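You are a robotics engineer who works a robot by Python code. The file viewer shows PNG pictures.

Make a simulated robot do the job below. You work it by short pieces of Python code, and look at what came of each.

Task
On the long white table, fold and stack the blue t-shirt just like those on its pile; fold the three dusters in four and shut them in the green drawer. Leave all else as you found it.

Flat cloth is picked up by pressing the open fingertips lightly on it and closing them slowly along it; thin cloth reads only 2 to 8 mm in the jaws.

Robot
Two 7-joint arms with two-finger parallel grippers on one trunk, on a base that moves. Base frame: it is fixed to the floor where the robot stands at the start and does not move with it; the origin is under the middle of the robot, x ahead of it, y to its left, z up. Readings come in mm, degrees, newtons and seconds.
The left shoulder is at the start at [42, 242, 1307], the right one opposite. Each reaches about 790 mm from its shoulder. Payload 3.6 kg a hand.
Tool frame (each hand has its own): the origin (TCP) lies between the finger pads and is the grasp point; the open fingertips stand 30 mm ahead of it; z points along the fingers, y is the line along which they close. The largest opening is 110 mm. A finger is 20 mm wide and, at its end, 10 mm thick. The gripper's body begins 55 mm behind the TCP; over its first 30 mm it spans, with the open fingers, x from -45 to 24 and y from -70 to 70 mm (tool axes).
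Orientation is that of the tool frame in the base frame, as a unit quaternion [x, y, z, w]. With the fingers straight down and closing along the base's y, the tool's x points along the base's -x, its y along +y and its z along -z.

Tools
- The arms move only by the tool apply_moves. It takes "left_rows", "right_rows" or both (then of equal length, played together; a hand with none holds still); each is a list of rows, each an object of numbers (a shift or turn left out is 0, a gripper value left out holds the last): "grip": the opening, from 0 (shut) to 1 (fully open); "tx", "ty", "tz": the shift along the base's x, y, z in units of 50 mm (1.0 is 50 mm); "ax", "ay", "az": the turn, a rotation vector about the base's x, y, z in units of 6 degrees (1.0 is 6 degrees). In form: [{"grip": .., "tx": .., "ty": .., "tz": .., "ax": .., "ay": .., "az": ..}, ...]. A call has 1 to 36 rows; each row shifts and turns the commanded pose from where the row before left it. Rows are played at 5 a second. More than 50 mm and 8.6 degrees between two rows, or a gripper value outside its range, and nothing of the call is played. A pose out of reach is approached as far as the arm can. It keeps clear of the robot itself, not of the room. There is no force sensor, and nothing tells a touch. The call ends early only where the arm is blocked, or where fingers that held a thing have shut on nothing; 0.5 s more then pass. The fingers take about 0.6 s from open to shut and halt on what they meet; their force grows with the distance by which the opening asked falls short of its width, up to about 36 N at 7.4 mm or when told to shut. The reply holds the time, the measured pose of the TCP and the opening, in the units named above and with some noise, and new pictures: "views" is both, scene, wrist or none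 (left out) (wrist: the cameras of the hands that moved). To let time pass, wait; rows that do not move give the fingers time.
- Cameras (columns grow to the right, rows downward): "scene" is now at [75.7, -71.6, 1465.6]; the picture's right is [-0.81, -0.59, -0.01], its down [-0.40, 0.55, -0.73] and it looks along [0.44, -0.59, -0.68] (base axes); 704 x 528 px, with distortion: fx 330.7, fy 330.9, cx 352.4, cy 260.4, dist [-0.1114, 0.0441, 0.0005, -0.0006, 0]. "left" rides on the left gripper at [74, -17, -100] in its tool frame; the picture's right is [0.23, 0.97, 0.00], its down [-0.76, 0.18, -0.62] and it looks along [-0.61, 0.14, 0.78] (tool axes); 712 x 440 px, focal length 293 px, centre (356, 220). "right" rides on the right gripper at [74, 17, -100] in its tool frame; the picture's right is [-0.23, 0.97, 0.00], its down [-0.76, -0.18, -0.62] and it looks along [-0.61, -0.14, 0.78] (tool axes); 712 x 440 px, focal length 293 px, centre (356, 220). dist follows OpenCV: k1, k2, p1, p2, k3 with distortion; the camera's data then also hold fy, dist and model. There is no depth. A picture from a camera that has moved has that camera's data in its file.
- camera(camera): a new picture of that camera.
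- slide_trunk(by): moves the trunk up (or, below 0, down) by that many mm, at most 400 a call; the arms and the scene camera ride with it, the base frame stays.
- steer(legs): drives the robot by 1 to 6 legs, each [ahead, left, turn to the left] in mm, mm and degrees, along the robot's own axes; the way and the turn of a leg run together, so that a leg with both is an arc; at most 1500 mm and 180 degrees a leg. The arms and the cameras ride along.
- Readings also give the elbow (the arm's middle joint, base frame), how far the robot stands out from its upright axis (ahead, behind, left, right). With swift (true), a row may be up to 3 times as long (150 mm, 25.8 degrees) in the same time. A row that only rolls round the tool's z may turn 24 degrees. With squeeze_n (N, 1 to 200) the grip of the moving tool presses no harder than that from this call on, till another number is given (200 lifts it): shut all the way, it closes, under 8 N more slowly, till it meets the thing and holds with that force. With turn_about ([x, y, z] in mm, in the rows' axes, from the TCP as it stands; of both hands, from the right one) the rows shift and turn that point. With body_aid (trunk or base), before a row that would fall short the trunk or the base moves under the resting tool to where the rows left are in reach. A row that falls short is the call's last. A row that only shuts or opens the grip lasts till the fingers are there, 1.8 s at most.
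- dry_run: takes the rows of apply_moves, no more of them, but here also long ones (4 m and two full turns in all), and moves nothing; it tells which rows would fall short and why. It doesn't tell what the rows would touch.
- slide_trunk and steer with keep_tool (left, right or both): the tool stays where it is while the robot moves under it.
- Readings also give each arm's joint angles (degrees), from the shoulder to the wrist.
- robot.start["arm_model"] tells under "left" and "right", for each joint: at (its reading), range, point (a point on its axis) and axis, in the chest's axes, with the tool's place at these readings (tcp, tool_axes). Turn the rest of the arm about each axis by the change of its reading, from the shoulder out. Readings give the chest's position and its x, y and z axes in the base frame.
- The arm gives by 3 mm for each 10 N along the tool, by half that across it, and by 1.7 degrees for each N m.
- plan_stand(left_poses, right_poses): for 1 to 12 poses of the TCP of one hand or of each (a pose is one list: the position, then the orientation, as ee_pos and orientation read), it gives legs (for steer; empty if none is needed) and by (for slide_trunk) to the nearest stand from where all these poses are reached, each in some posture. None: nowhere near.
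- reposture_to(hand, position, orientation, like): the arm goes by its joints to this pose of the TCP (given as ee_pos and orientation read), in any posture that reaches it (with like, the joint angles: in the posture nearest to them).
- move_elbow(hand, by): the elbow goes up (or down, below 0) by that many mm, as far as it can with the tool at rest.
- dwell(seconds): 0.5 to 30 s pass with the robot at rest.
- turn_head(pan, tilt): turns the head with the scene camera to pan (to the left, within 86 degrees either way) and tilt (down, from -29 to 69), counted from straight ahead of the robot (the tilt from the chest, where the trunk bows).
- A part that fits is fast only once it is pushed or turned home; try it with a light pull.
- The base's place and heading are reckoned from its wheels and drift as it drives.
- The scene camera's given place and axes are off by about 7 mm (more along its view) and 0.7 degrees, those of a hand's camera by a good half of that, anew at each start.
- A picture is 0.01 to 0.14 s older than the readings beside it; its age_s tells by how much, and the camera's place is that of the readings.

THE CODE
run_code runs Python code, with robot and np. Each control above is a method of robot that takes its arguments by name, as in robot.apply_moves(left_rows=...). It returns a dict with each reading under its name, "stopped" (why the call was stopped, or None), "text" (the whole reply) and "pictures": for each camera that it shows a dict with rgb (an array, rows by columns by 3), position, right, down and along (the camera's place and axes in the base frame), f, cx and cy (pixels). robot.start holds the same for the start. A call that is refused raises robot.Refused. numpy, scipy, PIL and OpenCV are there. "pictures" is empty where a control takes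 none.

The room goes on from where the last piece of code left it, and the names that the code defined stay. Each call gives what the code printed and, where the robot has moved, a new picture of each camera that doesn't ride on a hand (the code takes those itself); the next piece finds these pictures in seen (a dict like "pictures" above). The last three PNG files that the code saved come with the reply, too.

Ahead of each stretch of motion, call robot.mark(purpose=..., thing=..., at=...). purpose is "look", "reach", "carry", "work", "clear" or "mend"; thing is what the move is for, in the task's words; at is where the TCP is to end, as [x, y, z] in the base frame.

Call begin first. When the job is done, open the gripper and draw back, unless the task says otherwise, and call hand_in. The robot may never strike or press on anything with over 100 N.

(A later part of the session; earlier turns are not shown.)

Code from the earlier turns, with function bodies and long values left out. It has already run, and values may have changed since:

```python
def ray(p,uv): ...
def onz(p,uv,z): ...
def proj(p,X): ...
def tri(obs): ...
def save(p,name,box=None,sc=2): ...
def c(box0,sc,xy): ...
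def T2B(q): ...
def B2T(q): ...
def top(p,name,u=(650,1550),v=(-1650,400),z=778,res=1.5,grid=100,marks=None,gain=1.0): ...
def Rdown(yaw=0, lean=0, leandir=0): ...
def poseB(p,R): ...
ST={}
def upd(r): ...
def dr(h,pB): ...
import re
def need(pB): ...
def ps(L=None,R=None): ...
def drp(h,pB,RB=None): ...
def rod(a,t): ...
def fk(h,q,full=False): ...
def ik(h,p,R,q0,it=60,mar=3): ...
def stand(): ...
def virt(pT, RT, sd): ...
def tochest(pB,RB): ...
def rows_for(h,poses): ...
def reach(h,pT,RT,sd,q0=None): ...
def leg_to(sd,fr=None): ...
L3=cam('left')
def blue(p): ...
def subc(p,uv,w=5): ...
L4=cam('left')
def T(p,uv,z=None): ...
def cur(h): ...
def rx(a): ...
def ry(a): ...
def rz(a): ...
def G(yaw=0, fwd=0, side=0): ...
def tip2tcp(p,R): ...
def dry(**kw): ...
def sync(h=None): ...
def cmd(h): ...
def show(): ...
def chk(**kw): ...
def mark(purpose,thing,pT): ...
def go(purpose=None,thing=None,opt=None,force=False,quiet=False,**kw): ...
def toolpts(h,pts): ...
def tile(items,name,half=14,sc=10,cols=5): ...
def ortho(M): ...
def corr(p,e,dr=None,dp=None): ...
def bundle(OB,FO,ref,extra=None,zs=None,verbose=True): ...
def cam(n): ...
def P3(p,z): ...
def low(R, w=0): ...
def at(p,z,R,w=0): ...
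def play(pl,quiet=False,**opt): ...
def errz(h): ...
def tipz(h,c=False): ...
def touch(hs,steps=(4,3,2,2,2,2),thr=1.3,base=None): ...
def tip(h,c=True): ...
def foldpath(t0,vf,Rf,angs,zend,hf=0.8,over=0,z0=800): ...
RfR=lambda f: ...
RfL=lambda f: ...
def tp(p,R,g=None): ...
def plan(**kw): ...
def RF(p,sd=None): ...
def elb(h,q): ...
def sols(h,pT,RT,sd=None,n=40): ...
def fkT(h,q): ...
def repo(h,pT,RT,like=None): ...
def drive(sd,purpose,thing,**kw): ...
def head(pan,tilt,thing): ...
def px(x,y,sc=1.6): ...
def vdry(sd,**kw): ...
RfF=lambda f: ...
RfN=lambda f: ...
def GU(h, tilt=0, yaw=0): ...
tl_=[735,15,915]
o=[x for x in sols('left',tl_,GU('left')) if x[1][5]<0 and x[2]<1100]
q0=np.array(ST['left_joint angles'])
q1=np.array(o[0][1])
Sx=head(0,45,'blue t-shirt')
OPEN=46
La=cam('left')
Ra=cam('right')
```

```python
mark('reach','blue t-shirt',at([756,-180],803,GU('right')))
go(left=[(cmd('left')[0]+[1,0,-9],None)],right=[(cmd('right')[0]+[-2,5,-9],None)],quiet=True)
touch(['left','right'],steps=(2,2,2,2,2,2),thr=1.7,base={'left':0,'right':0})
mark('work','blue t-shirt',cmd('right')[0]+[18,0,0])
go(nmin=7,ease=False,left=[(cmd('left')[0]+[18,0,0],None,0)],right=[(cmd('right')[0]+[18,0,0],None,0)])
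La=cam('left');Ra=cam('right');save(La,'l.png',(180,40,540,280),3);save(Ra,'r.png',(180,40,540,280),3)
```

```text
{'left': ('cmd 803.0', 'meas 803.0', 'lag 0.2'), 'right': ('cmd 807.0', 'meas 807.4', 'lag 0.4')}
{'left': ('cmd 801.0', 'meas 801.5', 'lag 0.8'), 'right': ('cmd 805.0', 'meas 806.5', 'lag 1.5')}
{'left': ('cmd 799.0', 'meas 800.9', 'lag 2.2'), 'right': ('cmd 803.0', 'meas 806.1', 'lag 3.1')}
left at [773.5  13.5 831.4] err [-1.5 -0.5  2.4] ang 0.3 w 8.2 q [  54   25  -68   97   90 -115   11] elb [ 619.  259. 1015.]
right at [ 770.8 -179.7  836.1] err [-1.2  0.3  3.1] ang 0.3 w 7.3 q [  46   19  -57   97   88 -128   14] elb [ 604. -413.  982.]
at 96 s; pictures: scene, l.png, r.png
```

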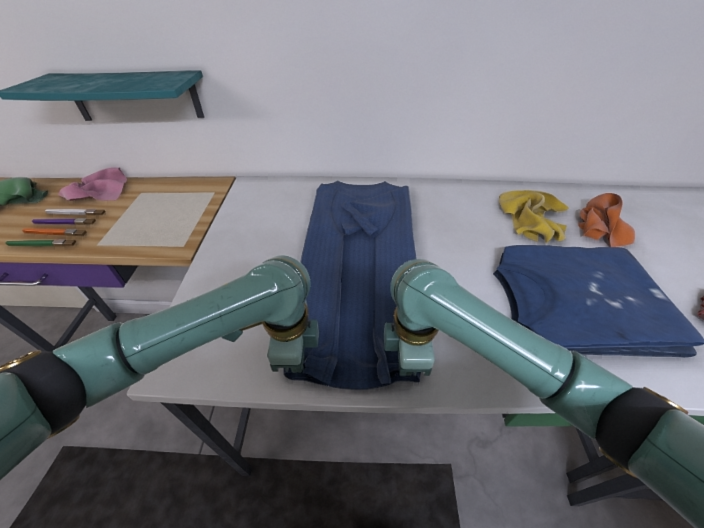

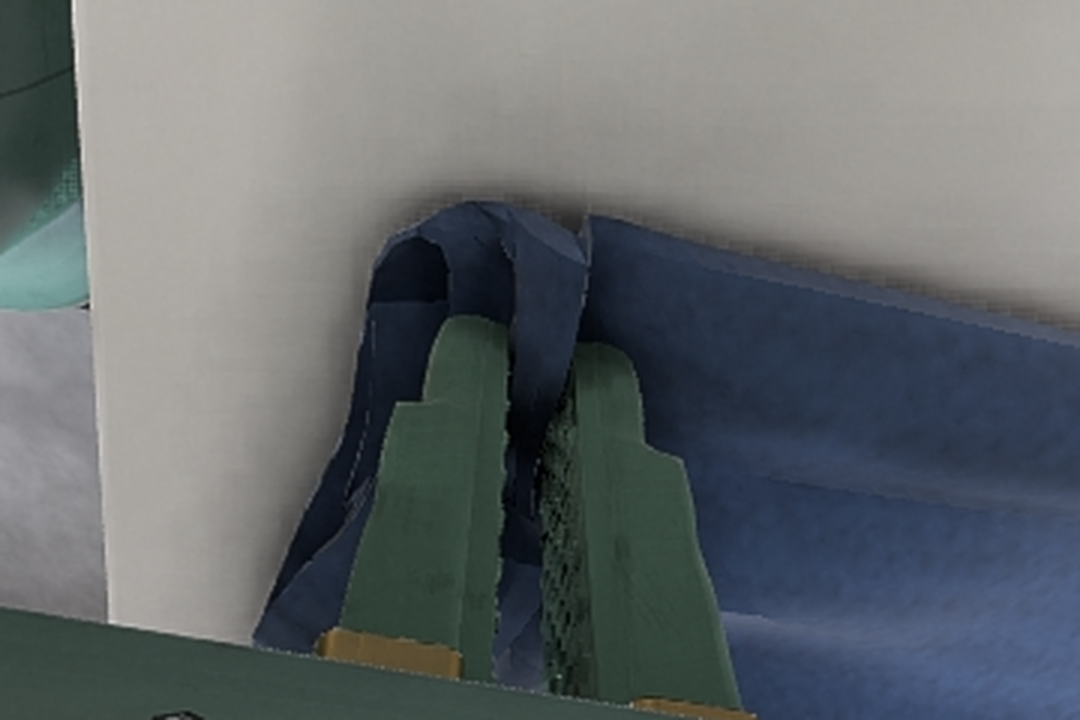

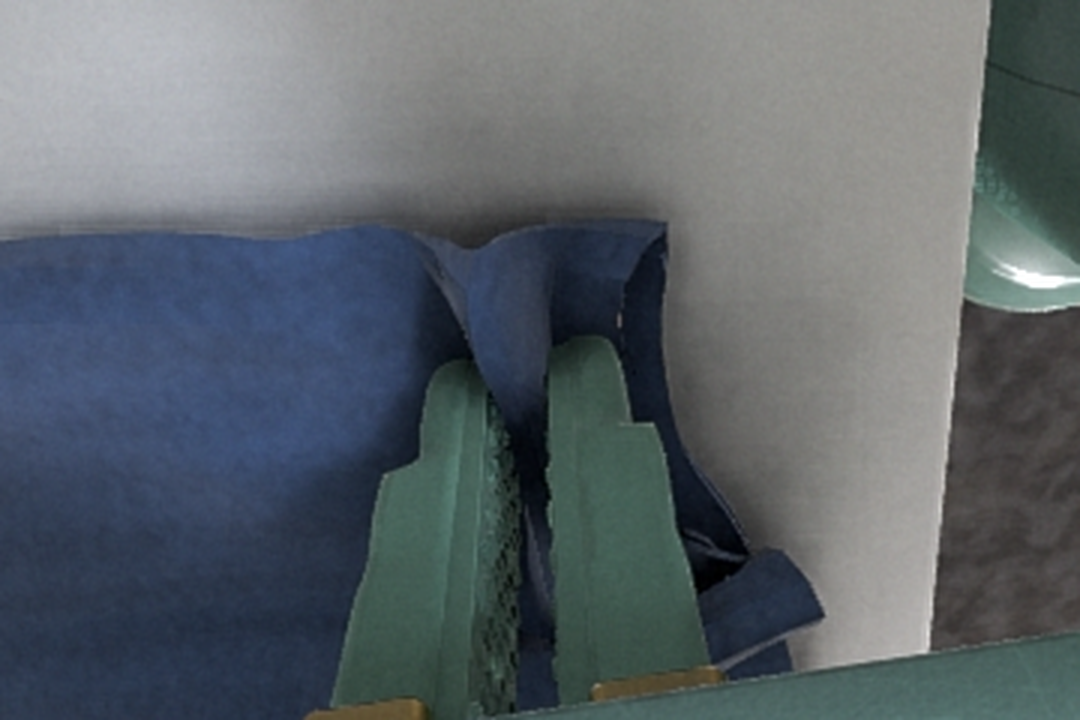

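```python
vL,vR=15.,-196.
for uh,zh in((690,1130),(640,1130),(610,1130),(690,1200),(640,1200),(690,1260),(600,1000),(570,950)):
    o=[]
    for tl in (-20,0,15,30,45):
        w={h:[tp([750,v,900],GU(h,tl/3)),tp([(750+uh)/2,v,(900+zh)/2],GU(h,tl*2/3)),tp([uh,v,zh],GU(h,tl))] for h,v in(('left',vL),('right',vR))}
        t=dry(**w);o.append('ok' if 'every' in t else re.search(r'\(row \d: ([^;]*); short by ([\d.]+)',t).groups())
    print(uh,zh,o)
```

```text
690 1130 [('joint 5 at its end (1 is at the shoulder)', '27.0'), 'ok', 'ok', 'ok', ('joint 4 at its end (1 is at the shoulder)', '102.0')]
640 1130 [('joint 5 at its end (1 is at the shoulder)', '26.0'), 'ok', 'ok', ('joint 4 at its end (1 is at the shoulder)', '96.0'), ('joint 4 at its end (1 is at the shoulder)', '18.0')]
610 1130 [('joint 5 at its end (1 is at the shoulder)', '26.0'), 'ok', 'ok', ('joint 4 at its end (1 is at the shoulder)', '129.0'), ('joint 4 at its end (1 is at the shoulder)', '33.0')]
690 1200 [('joint 5 at its end (1 is at the shoulder)', '86.0'), 'ok', 'ok', 'ok', ('joint 4 at its end (1 is at the shoulder)', '112.0')]
640 1200 [('joint 5 at its end (1 is at the shoulder)', '88.0'), ('joint 5 at its end (1 is at the shoulder)', '15.0'), 'ok', 'ok', ('joint 4 at its end (1 is at the shoulder)', '21.0')]
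690 1260 [('joint 5 at its end (1 is at the shoulder)', '139.0'), ('joint 5 at its end (1 is at the shoulder)', '61.0'), 'ok', 'ok', 'ok']
600 1000 ['ok', 'ok', ('joint 4 at its end (1 is at the shoulder)', '55.0'), ('joint 4 at its end (1 is at the shoulder)', '88.0'), ('joint 4 at its end (1 is at the shoulder)', '17.0')]
570 950 ['ok', ('joint 4 at its end (1 is at the shoulder)', '25.0'), ('joint 4 at its end (1 is at the shoulder)', '69.0'), ('joint 4 at its end (1 is at the shoulder)', '98.0'), ('joint 4 at its end (1 is at the shoulder)', '20.0')]
at 96 s; pictures: scene
```

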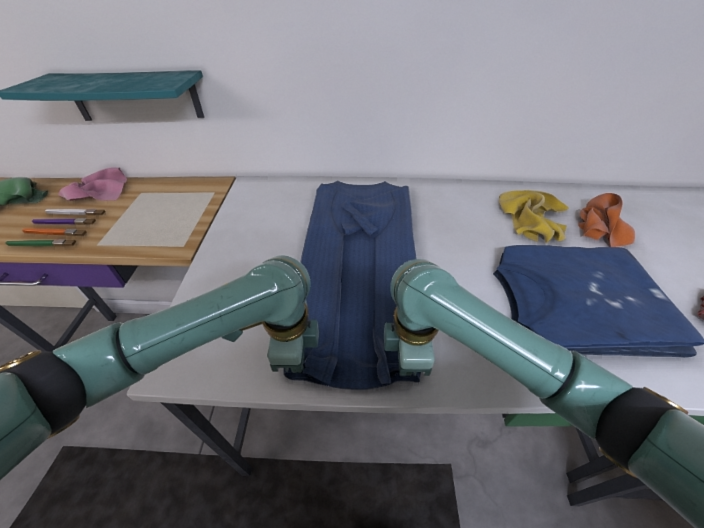

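```python
show()
w={h:[tp([760,v,845],GU(h,3)),tp([700,v,950],GU(h,7)),tp([635,v,1120],GU(h,12))] for h,v in(('left',vL),('right',vR))}
if go('work','blue t-shirt',step=30,**w):
    Sx=cam('scene');top(Sx,'a.png',u=(650,1400),v=(-500,200),z=802,res=1,gain=1.5)
    La=cam('left');Ra=cam('right');save(La,'l.png',sc=1.6);save(Ra,'r.png',sc=1.6)
```

```text
left at [773.5  13.5 831.4] err [-1.5 -0.5  2.4] ang 0.3 w 8.2 q [  54   25  -68   97   90 -115   11] elb [ 619.  259. 1015.]
right at [ 770.8 -179.7  836.1] err [-1.2  0.3  3.1] ang 0.3 w 7.3 q [  46   19  -57   97   88 -128   14] elb [ 604. -413.  982.]
left at [ 628.8   15.1 1150.3] err [0.  0.1 1. ] ang 0.4 w 7.8 q [ 111   32  -71  140  151 -127   65] elb [ 668.  290. 1283.]
right at [ 628.4 -196.2 1148.8] err [-0.4 -0.2 -0.5] ang 0.2 w 7.3 q [ 109   30  -70  139  152 -129   68] elb [ 679. -466. 1277.]
at 100 s; pictures: scene, a.png, l.png, r.png
```

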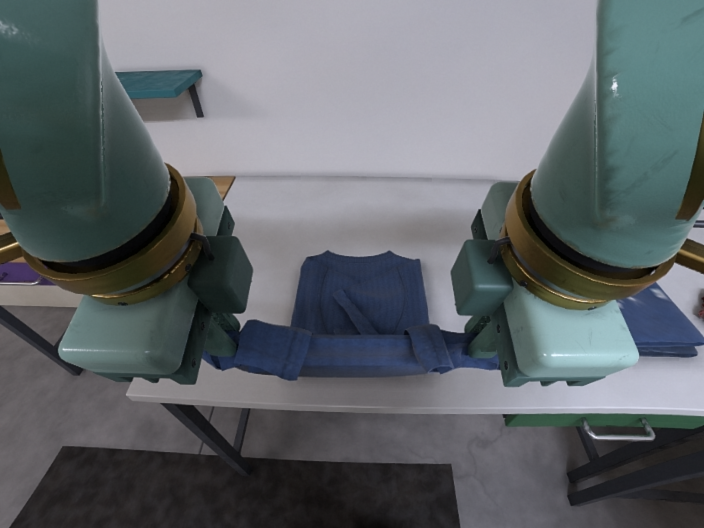

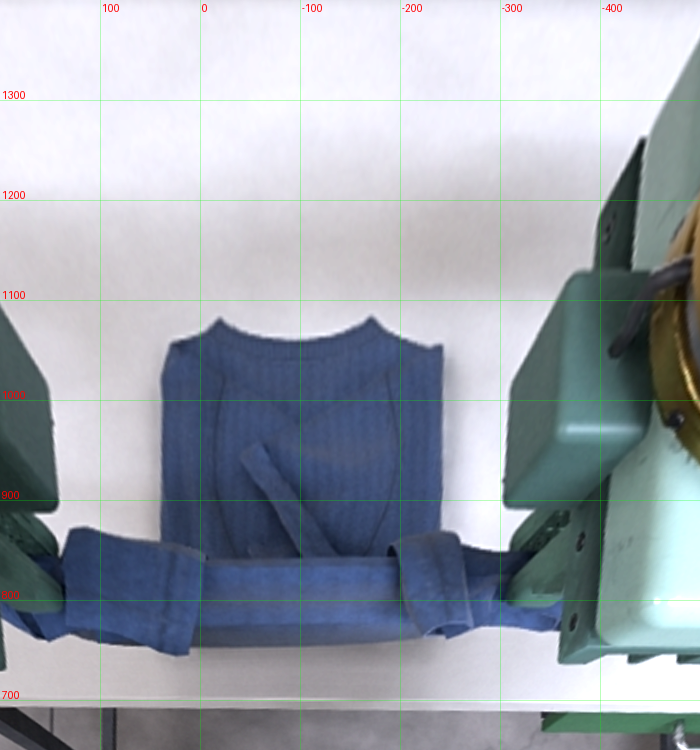

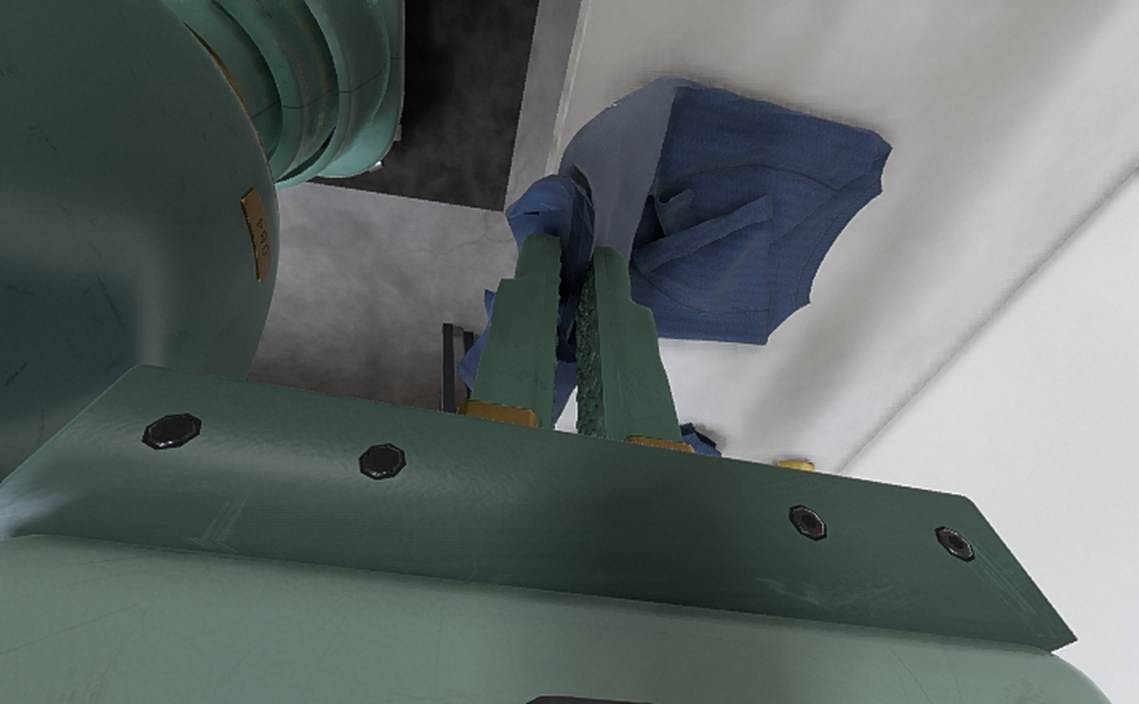

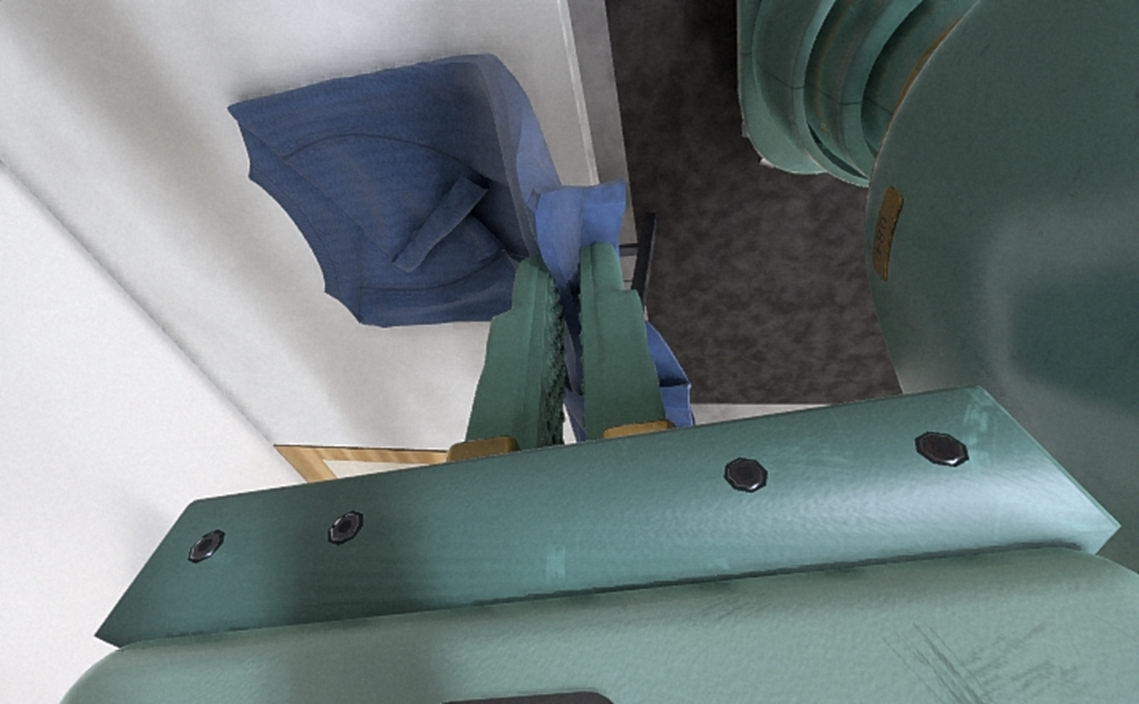

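```python
w={h:[tp([633,v,1181],GU(h,18))] for h,v in(('left',vL),('right',vR))}
if go('work','blue t-shirt',step=22,**w):
    Sx=cam('scene');top(Sx,'a.png',u=(650,1200),v=(-400,200),z=802,res=0.7,gain=1.5,grid=50)
    La=cam('left');Ra=cam('right');top(La,'l.png',u=(650,1200),v=(-400,200),z=802,res=0.7,gain=1.3,grid=50)
```

```text
left at [ 623.8   14.8 1210.1] err [ 0.1 -0.2  0.6] ang 0.3 w 7.6 q [ 125   32  -70  136  158 -125   62] elb [ 640.  291. 1346.]
right at [ 623.4 -196.2 1209.3] err [-0.3 -0.2 -0.2] ang 0.4 w 7.2 q [ 124   30  -69  136  158 -127   65] elb [ 652. -469. 1343.]
at 102 s; pictures: scene, a.png, l.png
```

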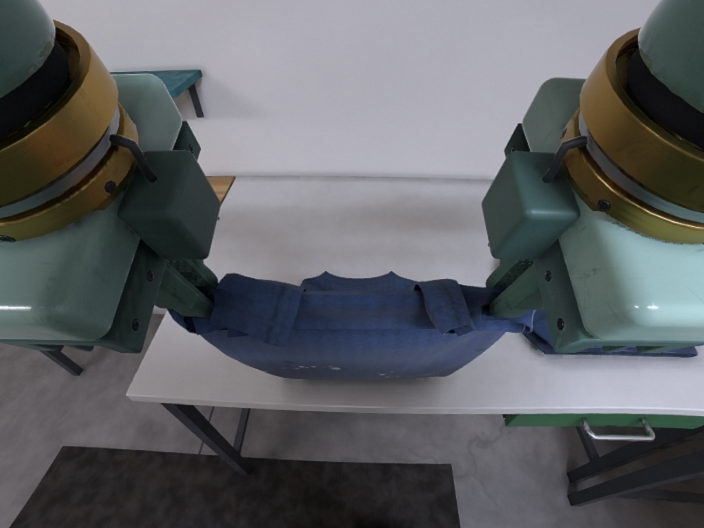

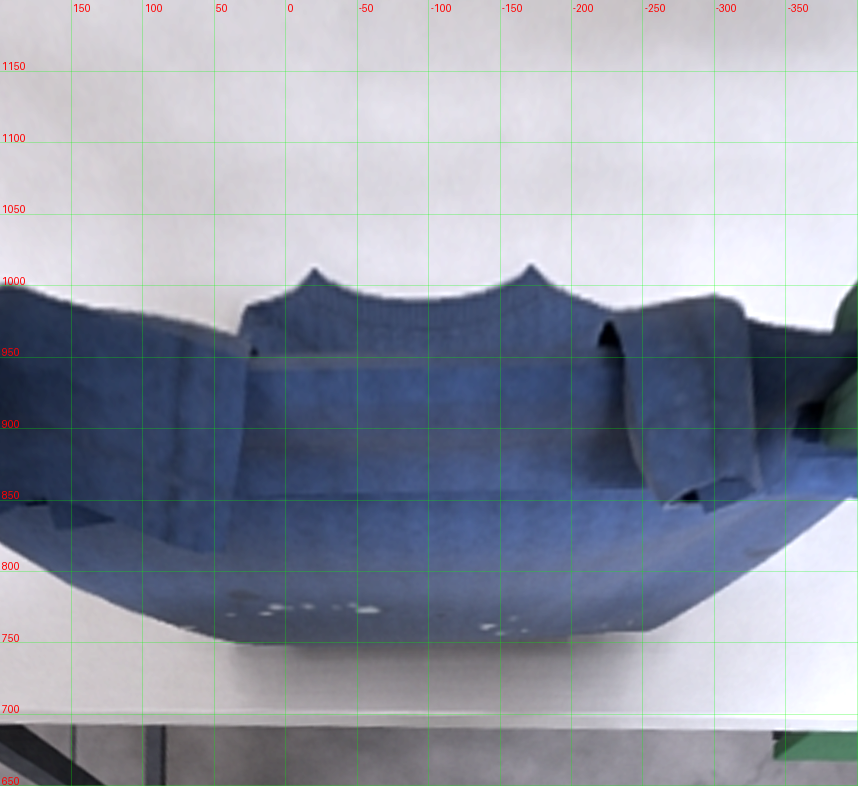

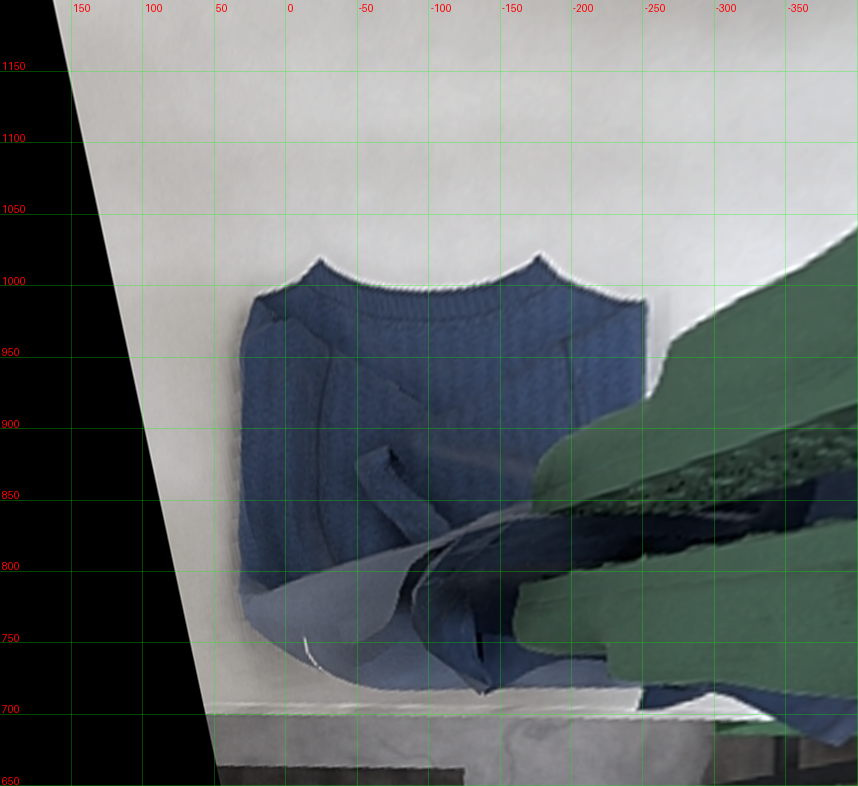

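```python
def hf(h,dz,v0,v1):
    P=[(640,1090,10),(722,1072,8),(822,1010,4),(888,920,0),(908,826,-6)]
    return [tp([u_,v0+(v1-v0)*min(1,(i+1)/3),z_+dz],GU(h,t_)) for i,(u_,z_,t_) in enumerate(P)]
w=dict(left=hf('left',0,vL,6),right=hf('right',4,vR,-207))
if go('work','blue t-shirt',step=30,**w):
    Sx=cam('scene');top(Sx,'a.png',u=(600,1150),v=(-400,200),z=810,res=0.7,gain=1.5,grid=50)
    La=cam('left');Ra=cam('right');save(La,'l.png',sc=1.6);save(Ra,'r.png',sc=1.6)
```

```text
left at [910.6   7.2 856.1] err [-0.6  1.2  0.3] ang 0.4 w 7.3 q [  69    6  -62   47   93 -112  -18] elb [ 681.  154. 1073.]
right at [ 910.9 -206.9  859.3] err [-0.2  0.1 -0.5] ang 0.2 w 7.0 q [  67    8  -58   51   92 -116  -16] elb [ 680. -353. 1065.]
at 106 s; pictures: scene, a.png, l.png, r.png
```

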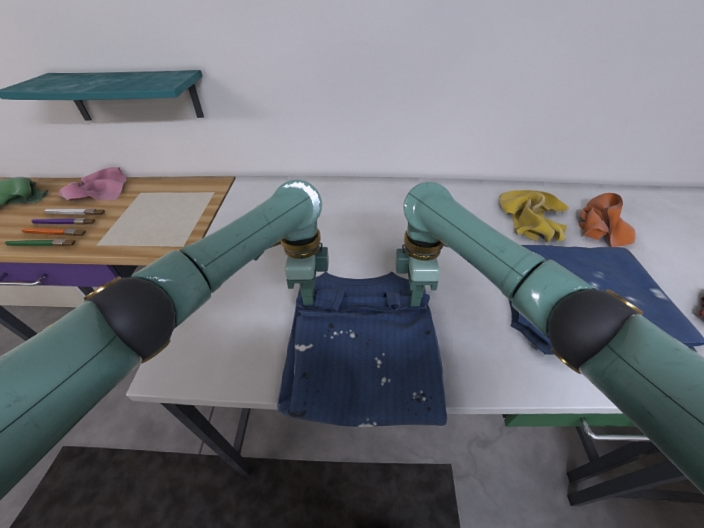

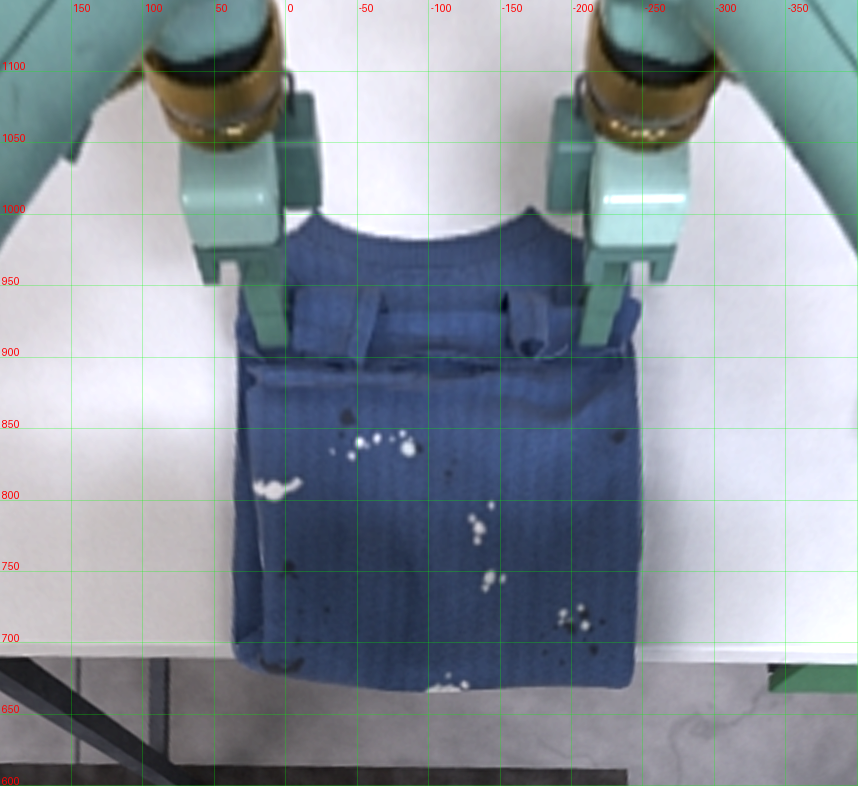

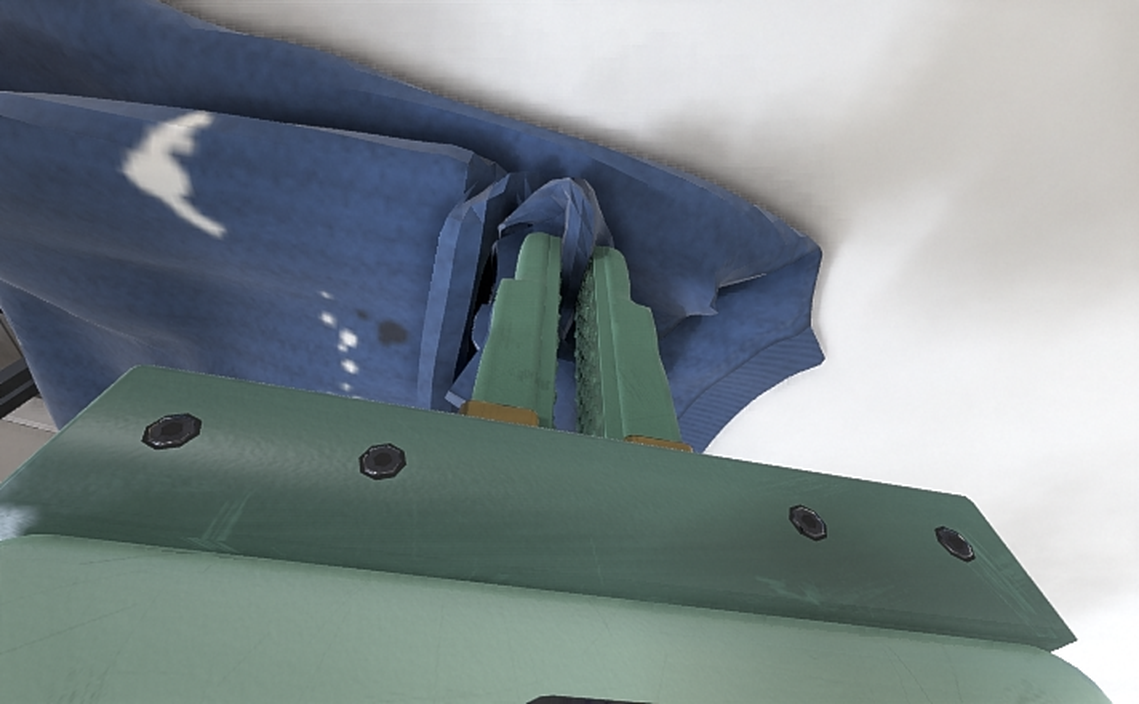

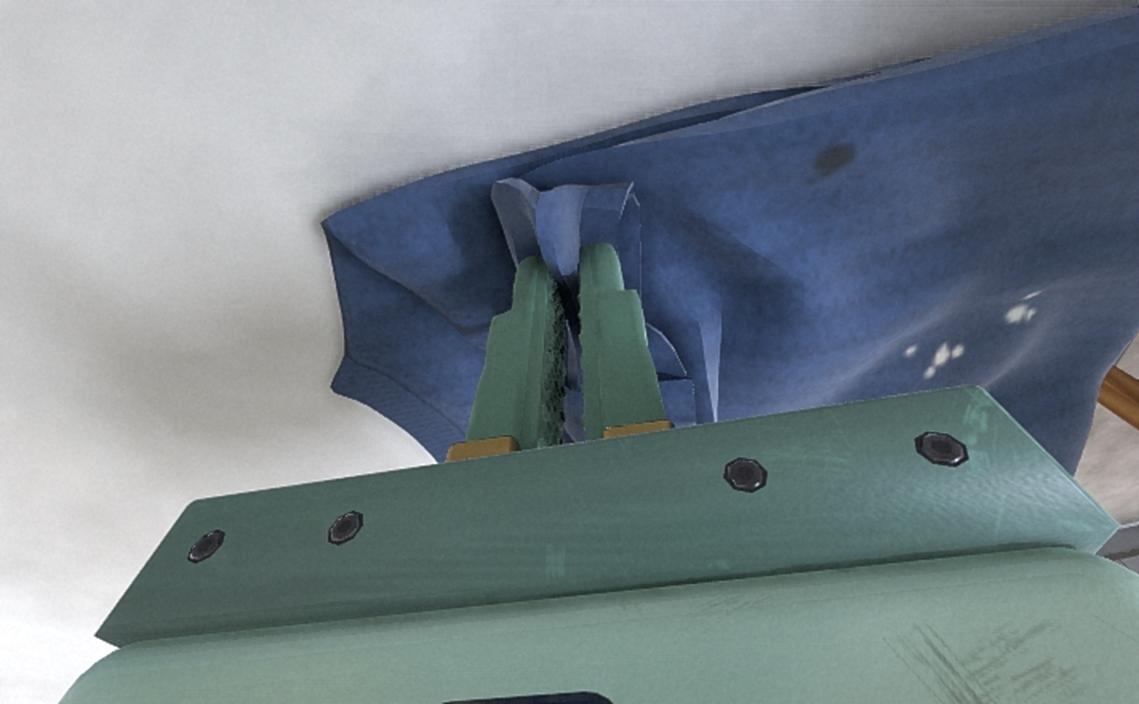

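```python
tl=tip('left');tr=tip('right')
go('work','blue t-shirt',step=10,ease=False,left=[tp(tl+[0,9,-3],GU('left',-4))],right=[tp(tr+[0,3,-3],GU('right',-4))],quiet=True)
tl=tip('left');tr=tip('right')
go('clear','blue t-shirt',nmin=4,ease=False,left=[tp(tl+[22,0,0],GU('left',2),52)],right=[tp(tr+[22,0,0],GU('right',2),52)])
Sx=cam('scene');save(Sx,'a.png',(250,230,470,450),5)
La=cam('left');Ra=cam('right');save(La,'l.png',(150,40,560,290),3);save(Ra,'r.png',(150,40,560,290),3)
```

```text
left at [929.   15.4 853.1] err [0.1 0.4 0.1] ang 0.5 w 52.4 q [  68    8  -63   52   85 -104  -20] elb [ 677.  169. 1066.]
right at [ 928.2 -203.8  856.2] err [-0.7  0.2 -0.8] ang 0.2 w 52.0 q [  66    9  -58   54   84 -108  -19] elb [ 677. -359. 1060.]
at 109 s; pictures: scene, a.png, l.png, r.png
```

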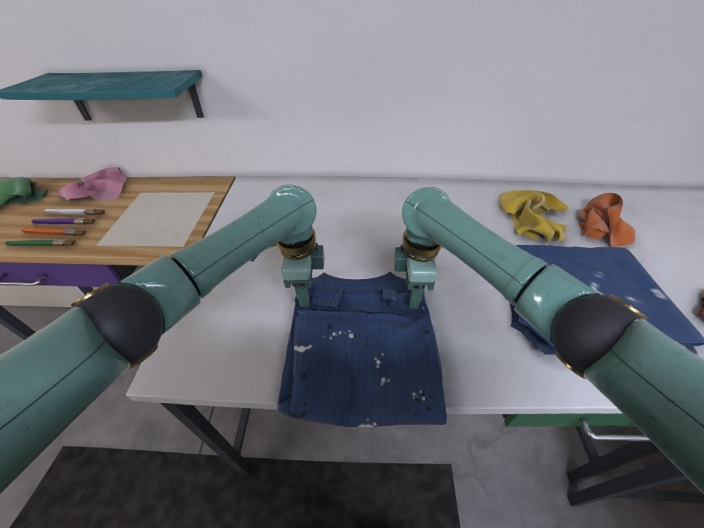

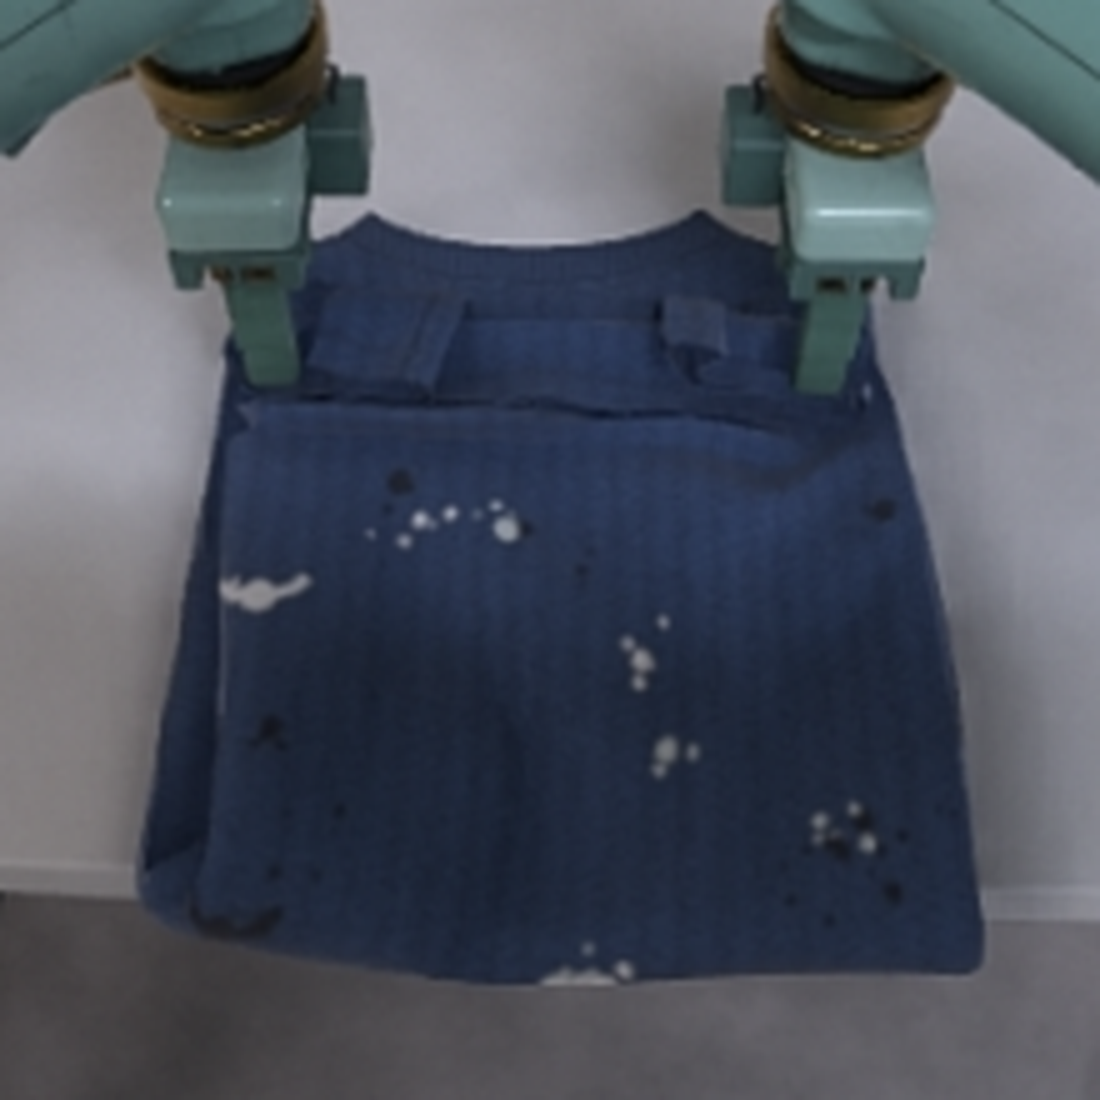

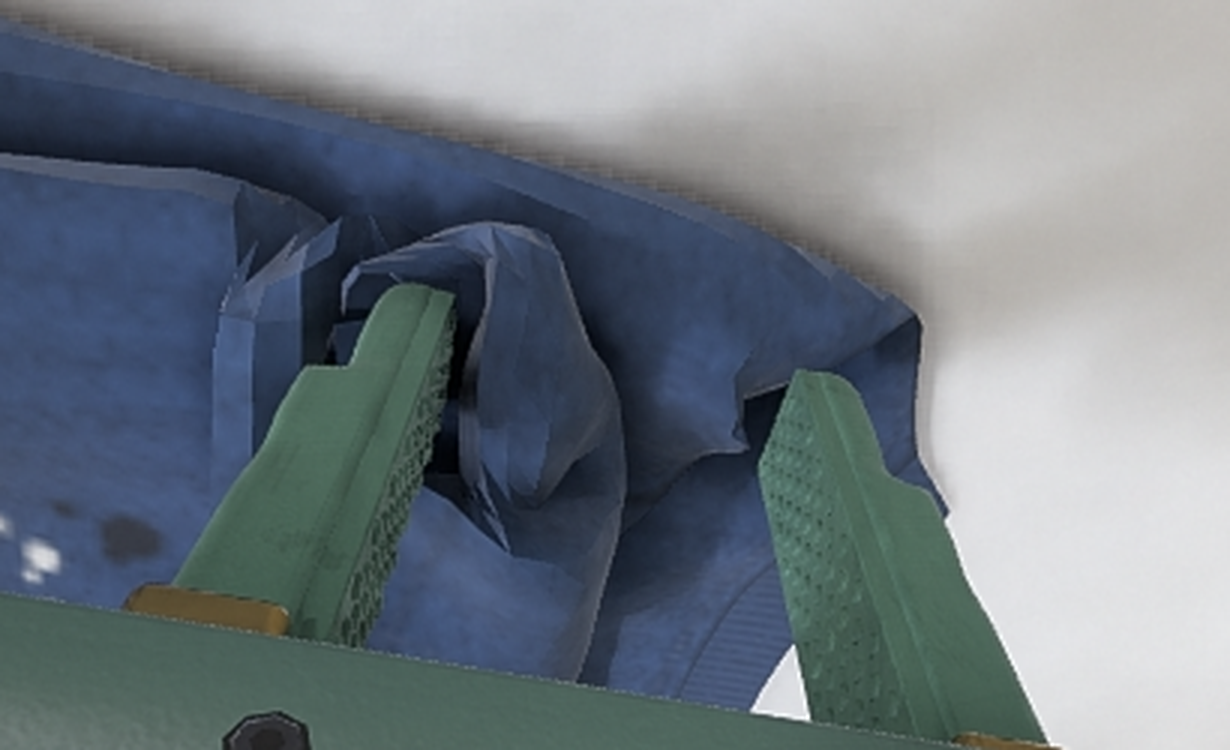

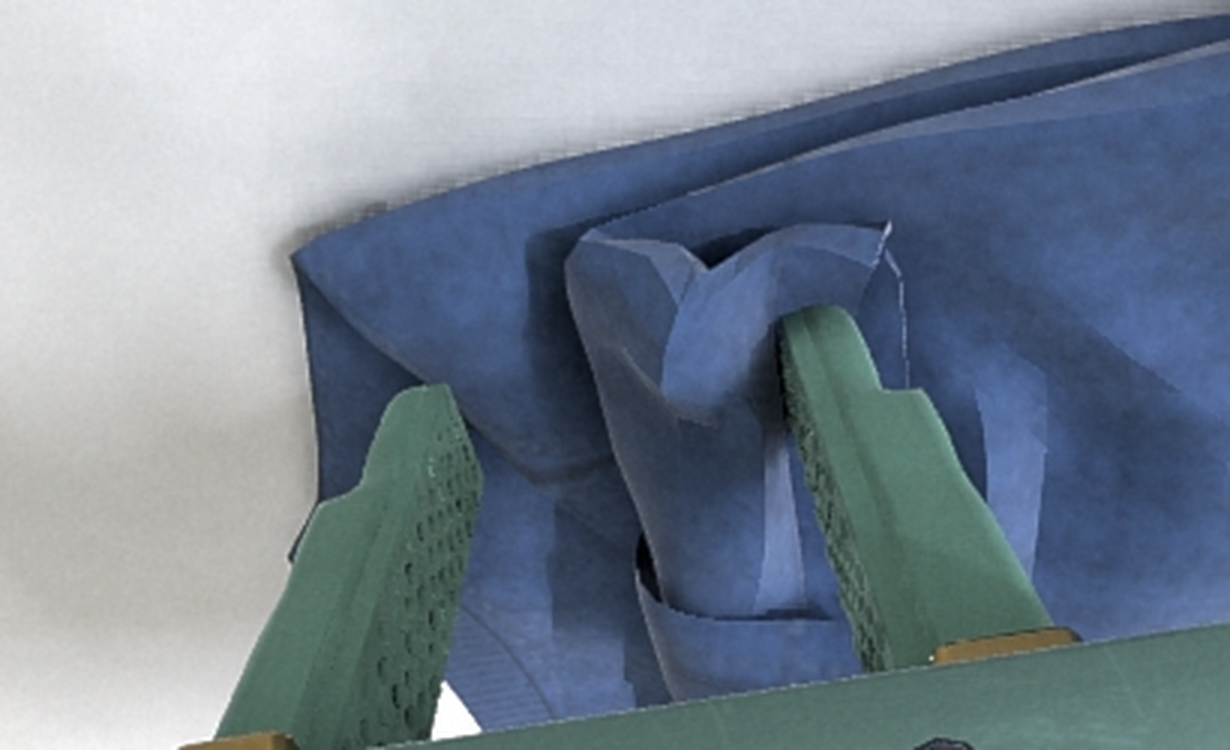

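```python
tl=tip('left');tr=tip('right')
go('work','blue t-shirt',step=14,ease=False,left=[tp(tl+[42,0,1],GU('left',8))],right=[tp(tr+[42,0,1],GU('right',8))])
Sx=cam('scene');save(Sx,'a.png',(250,230,470,450),5)
La=cam('left');Ra=cam('right');save(La,'l.png',(100,40,560,290),2.7);save(Ra,'r.png',(150,40,610,290),2.7)
```

```text
left at [967.6  15.2 854.1] err [-0.2  0.2  0.4] ang 0.3 w 52.4 q [ 71   4 -63  41  78 -94 -30] elb [ 685.  147. 1080.]
right at [ 967.7 -204.5  858. ] err [-0.1 -0.5  0.3] ang 0.4 w 52.0 q [ 69   5 -58  43  76 -97 -28] elb [ 686. -338. 1075.]
at 112 s; pictures: scene, a.png, l.png, r.png
```

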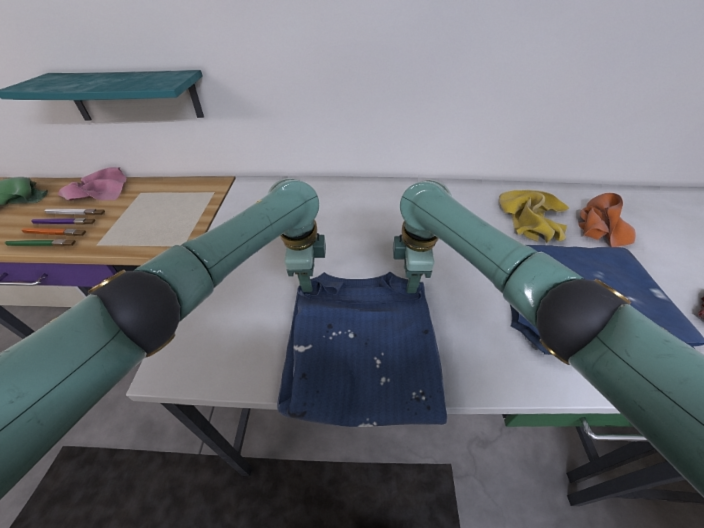

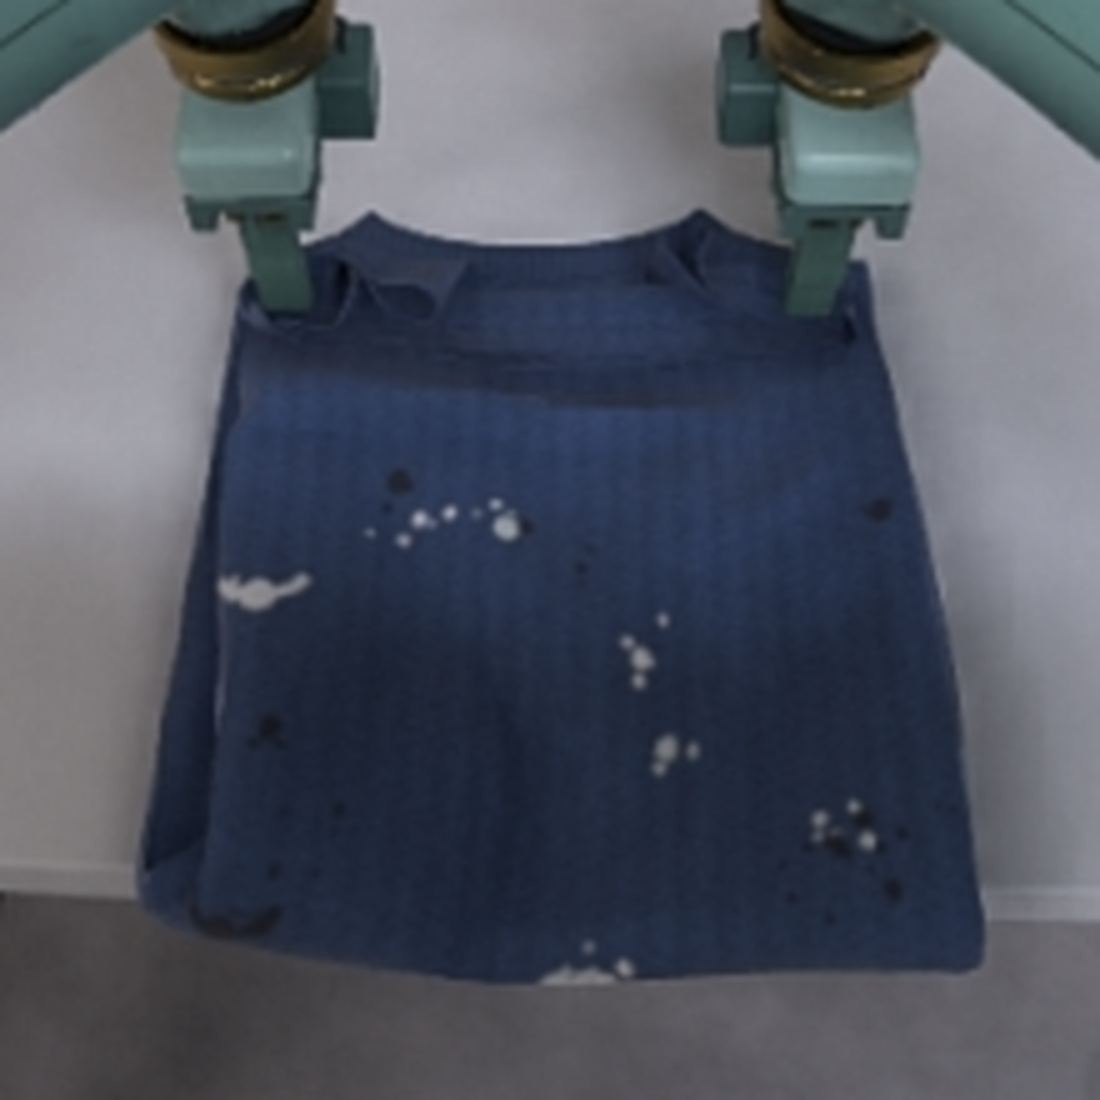

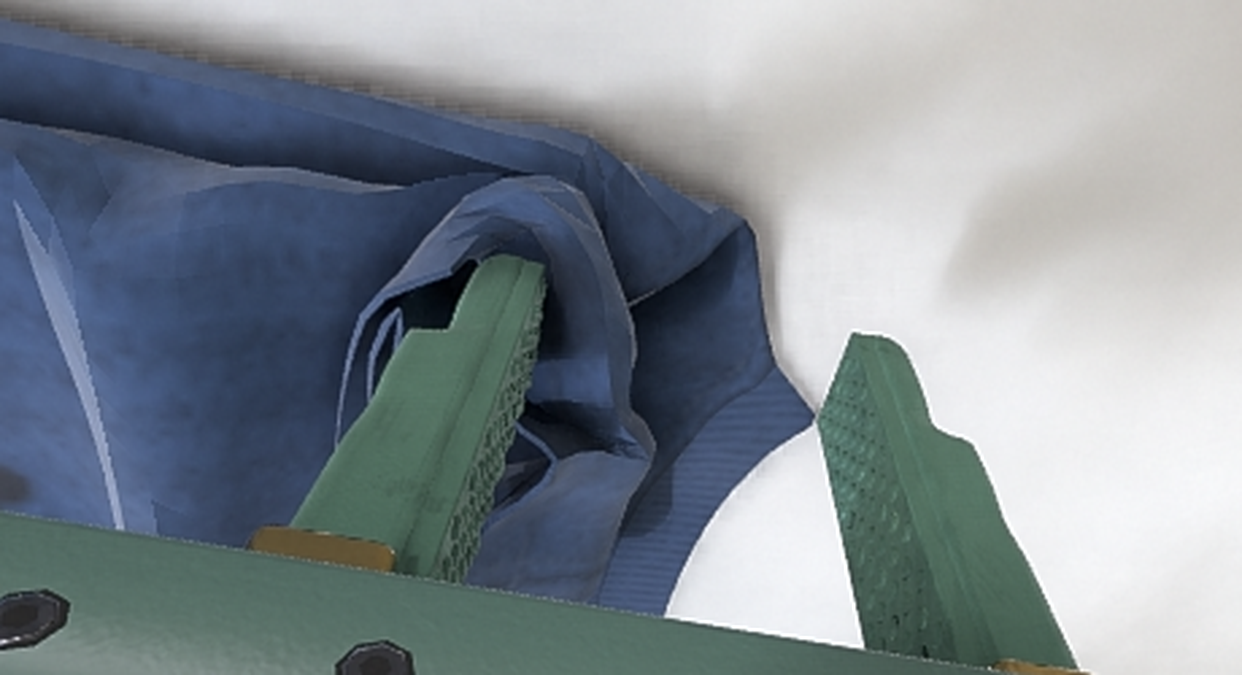

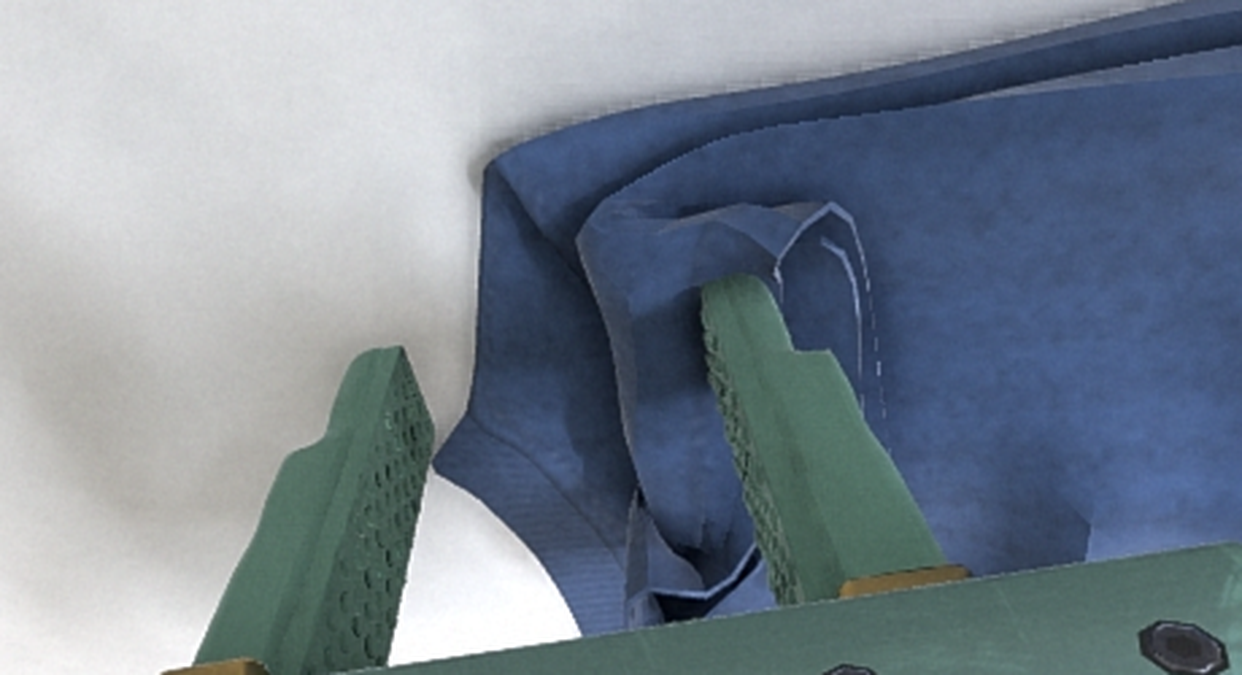

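```python
tl=tip('left');tr=tip('right')
go('work','blue t-shirt',step=14,ease=False,left=[tp(tl+[42,0,5],GU('left',17))],right=[tp(tr+[42,0,5],GU('right',17))])
Sx=cam('scene');save(Sx,'a.png',(250,230,470,450),5)
La=cam('left');Ra=cam('right');save(La,'l.png',(100,40,560,290),2.7);save(Ra,'r.png',(150,40,610,290),2.7)
```

```text
left at [1005.3   14.8  858.2] err [ 0.1 -0.2  0.5] ang 0.2 w 52.4 q [ 73   1 -64  34  70 -80 -36] elb [ 688.  130. 1090.]
right at [1005.3 -204.1  860.8] err [ 0.1 -0.1 -0.9] ang 0.4 w 52.0 q [ 71   3 -60  37  68 -83 -35] elb [ 690. -324. 1084.]
at 117 s; pictures: scene, a.png, l.png, r.png
```

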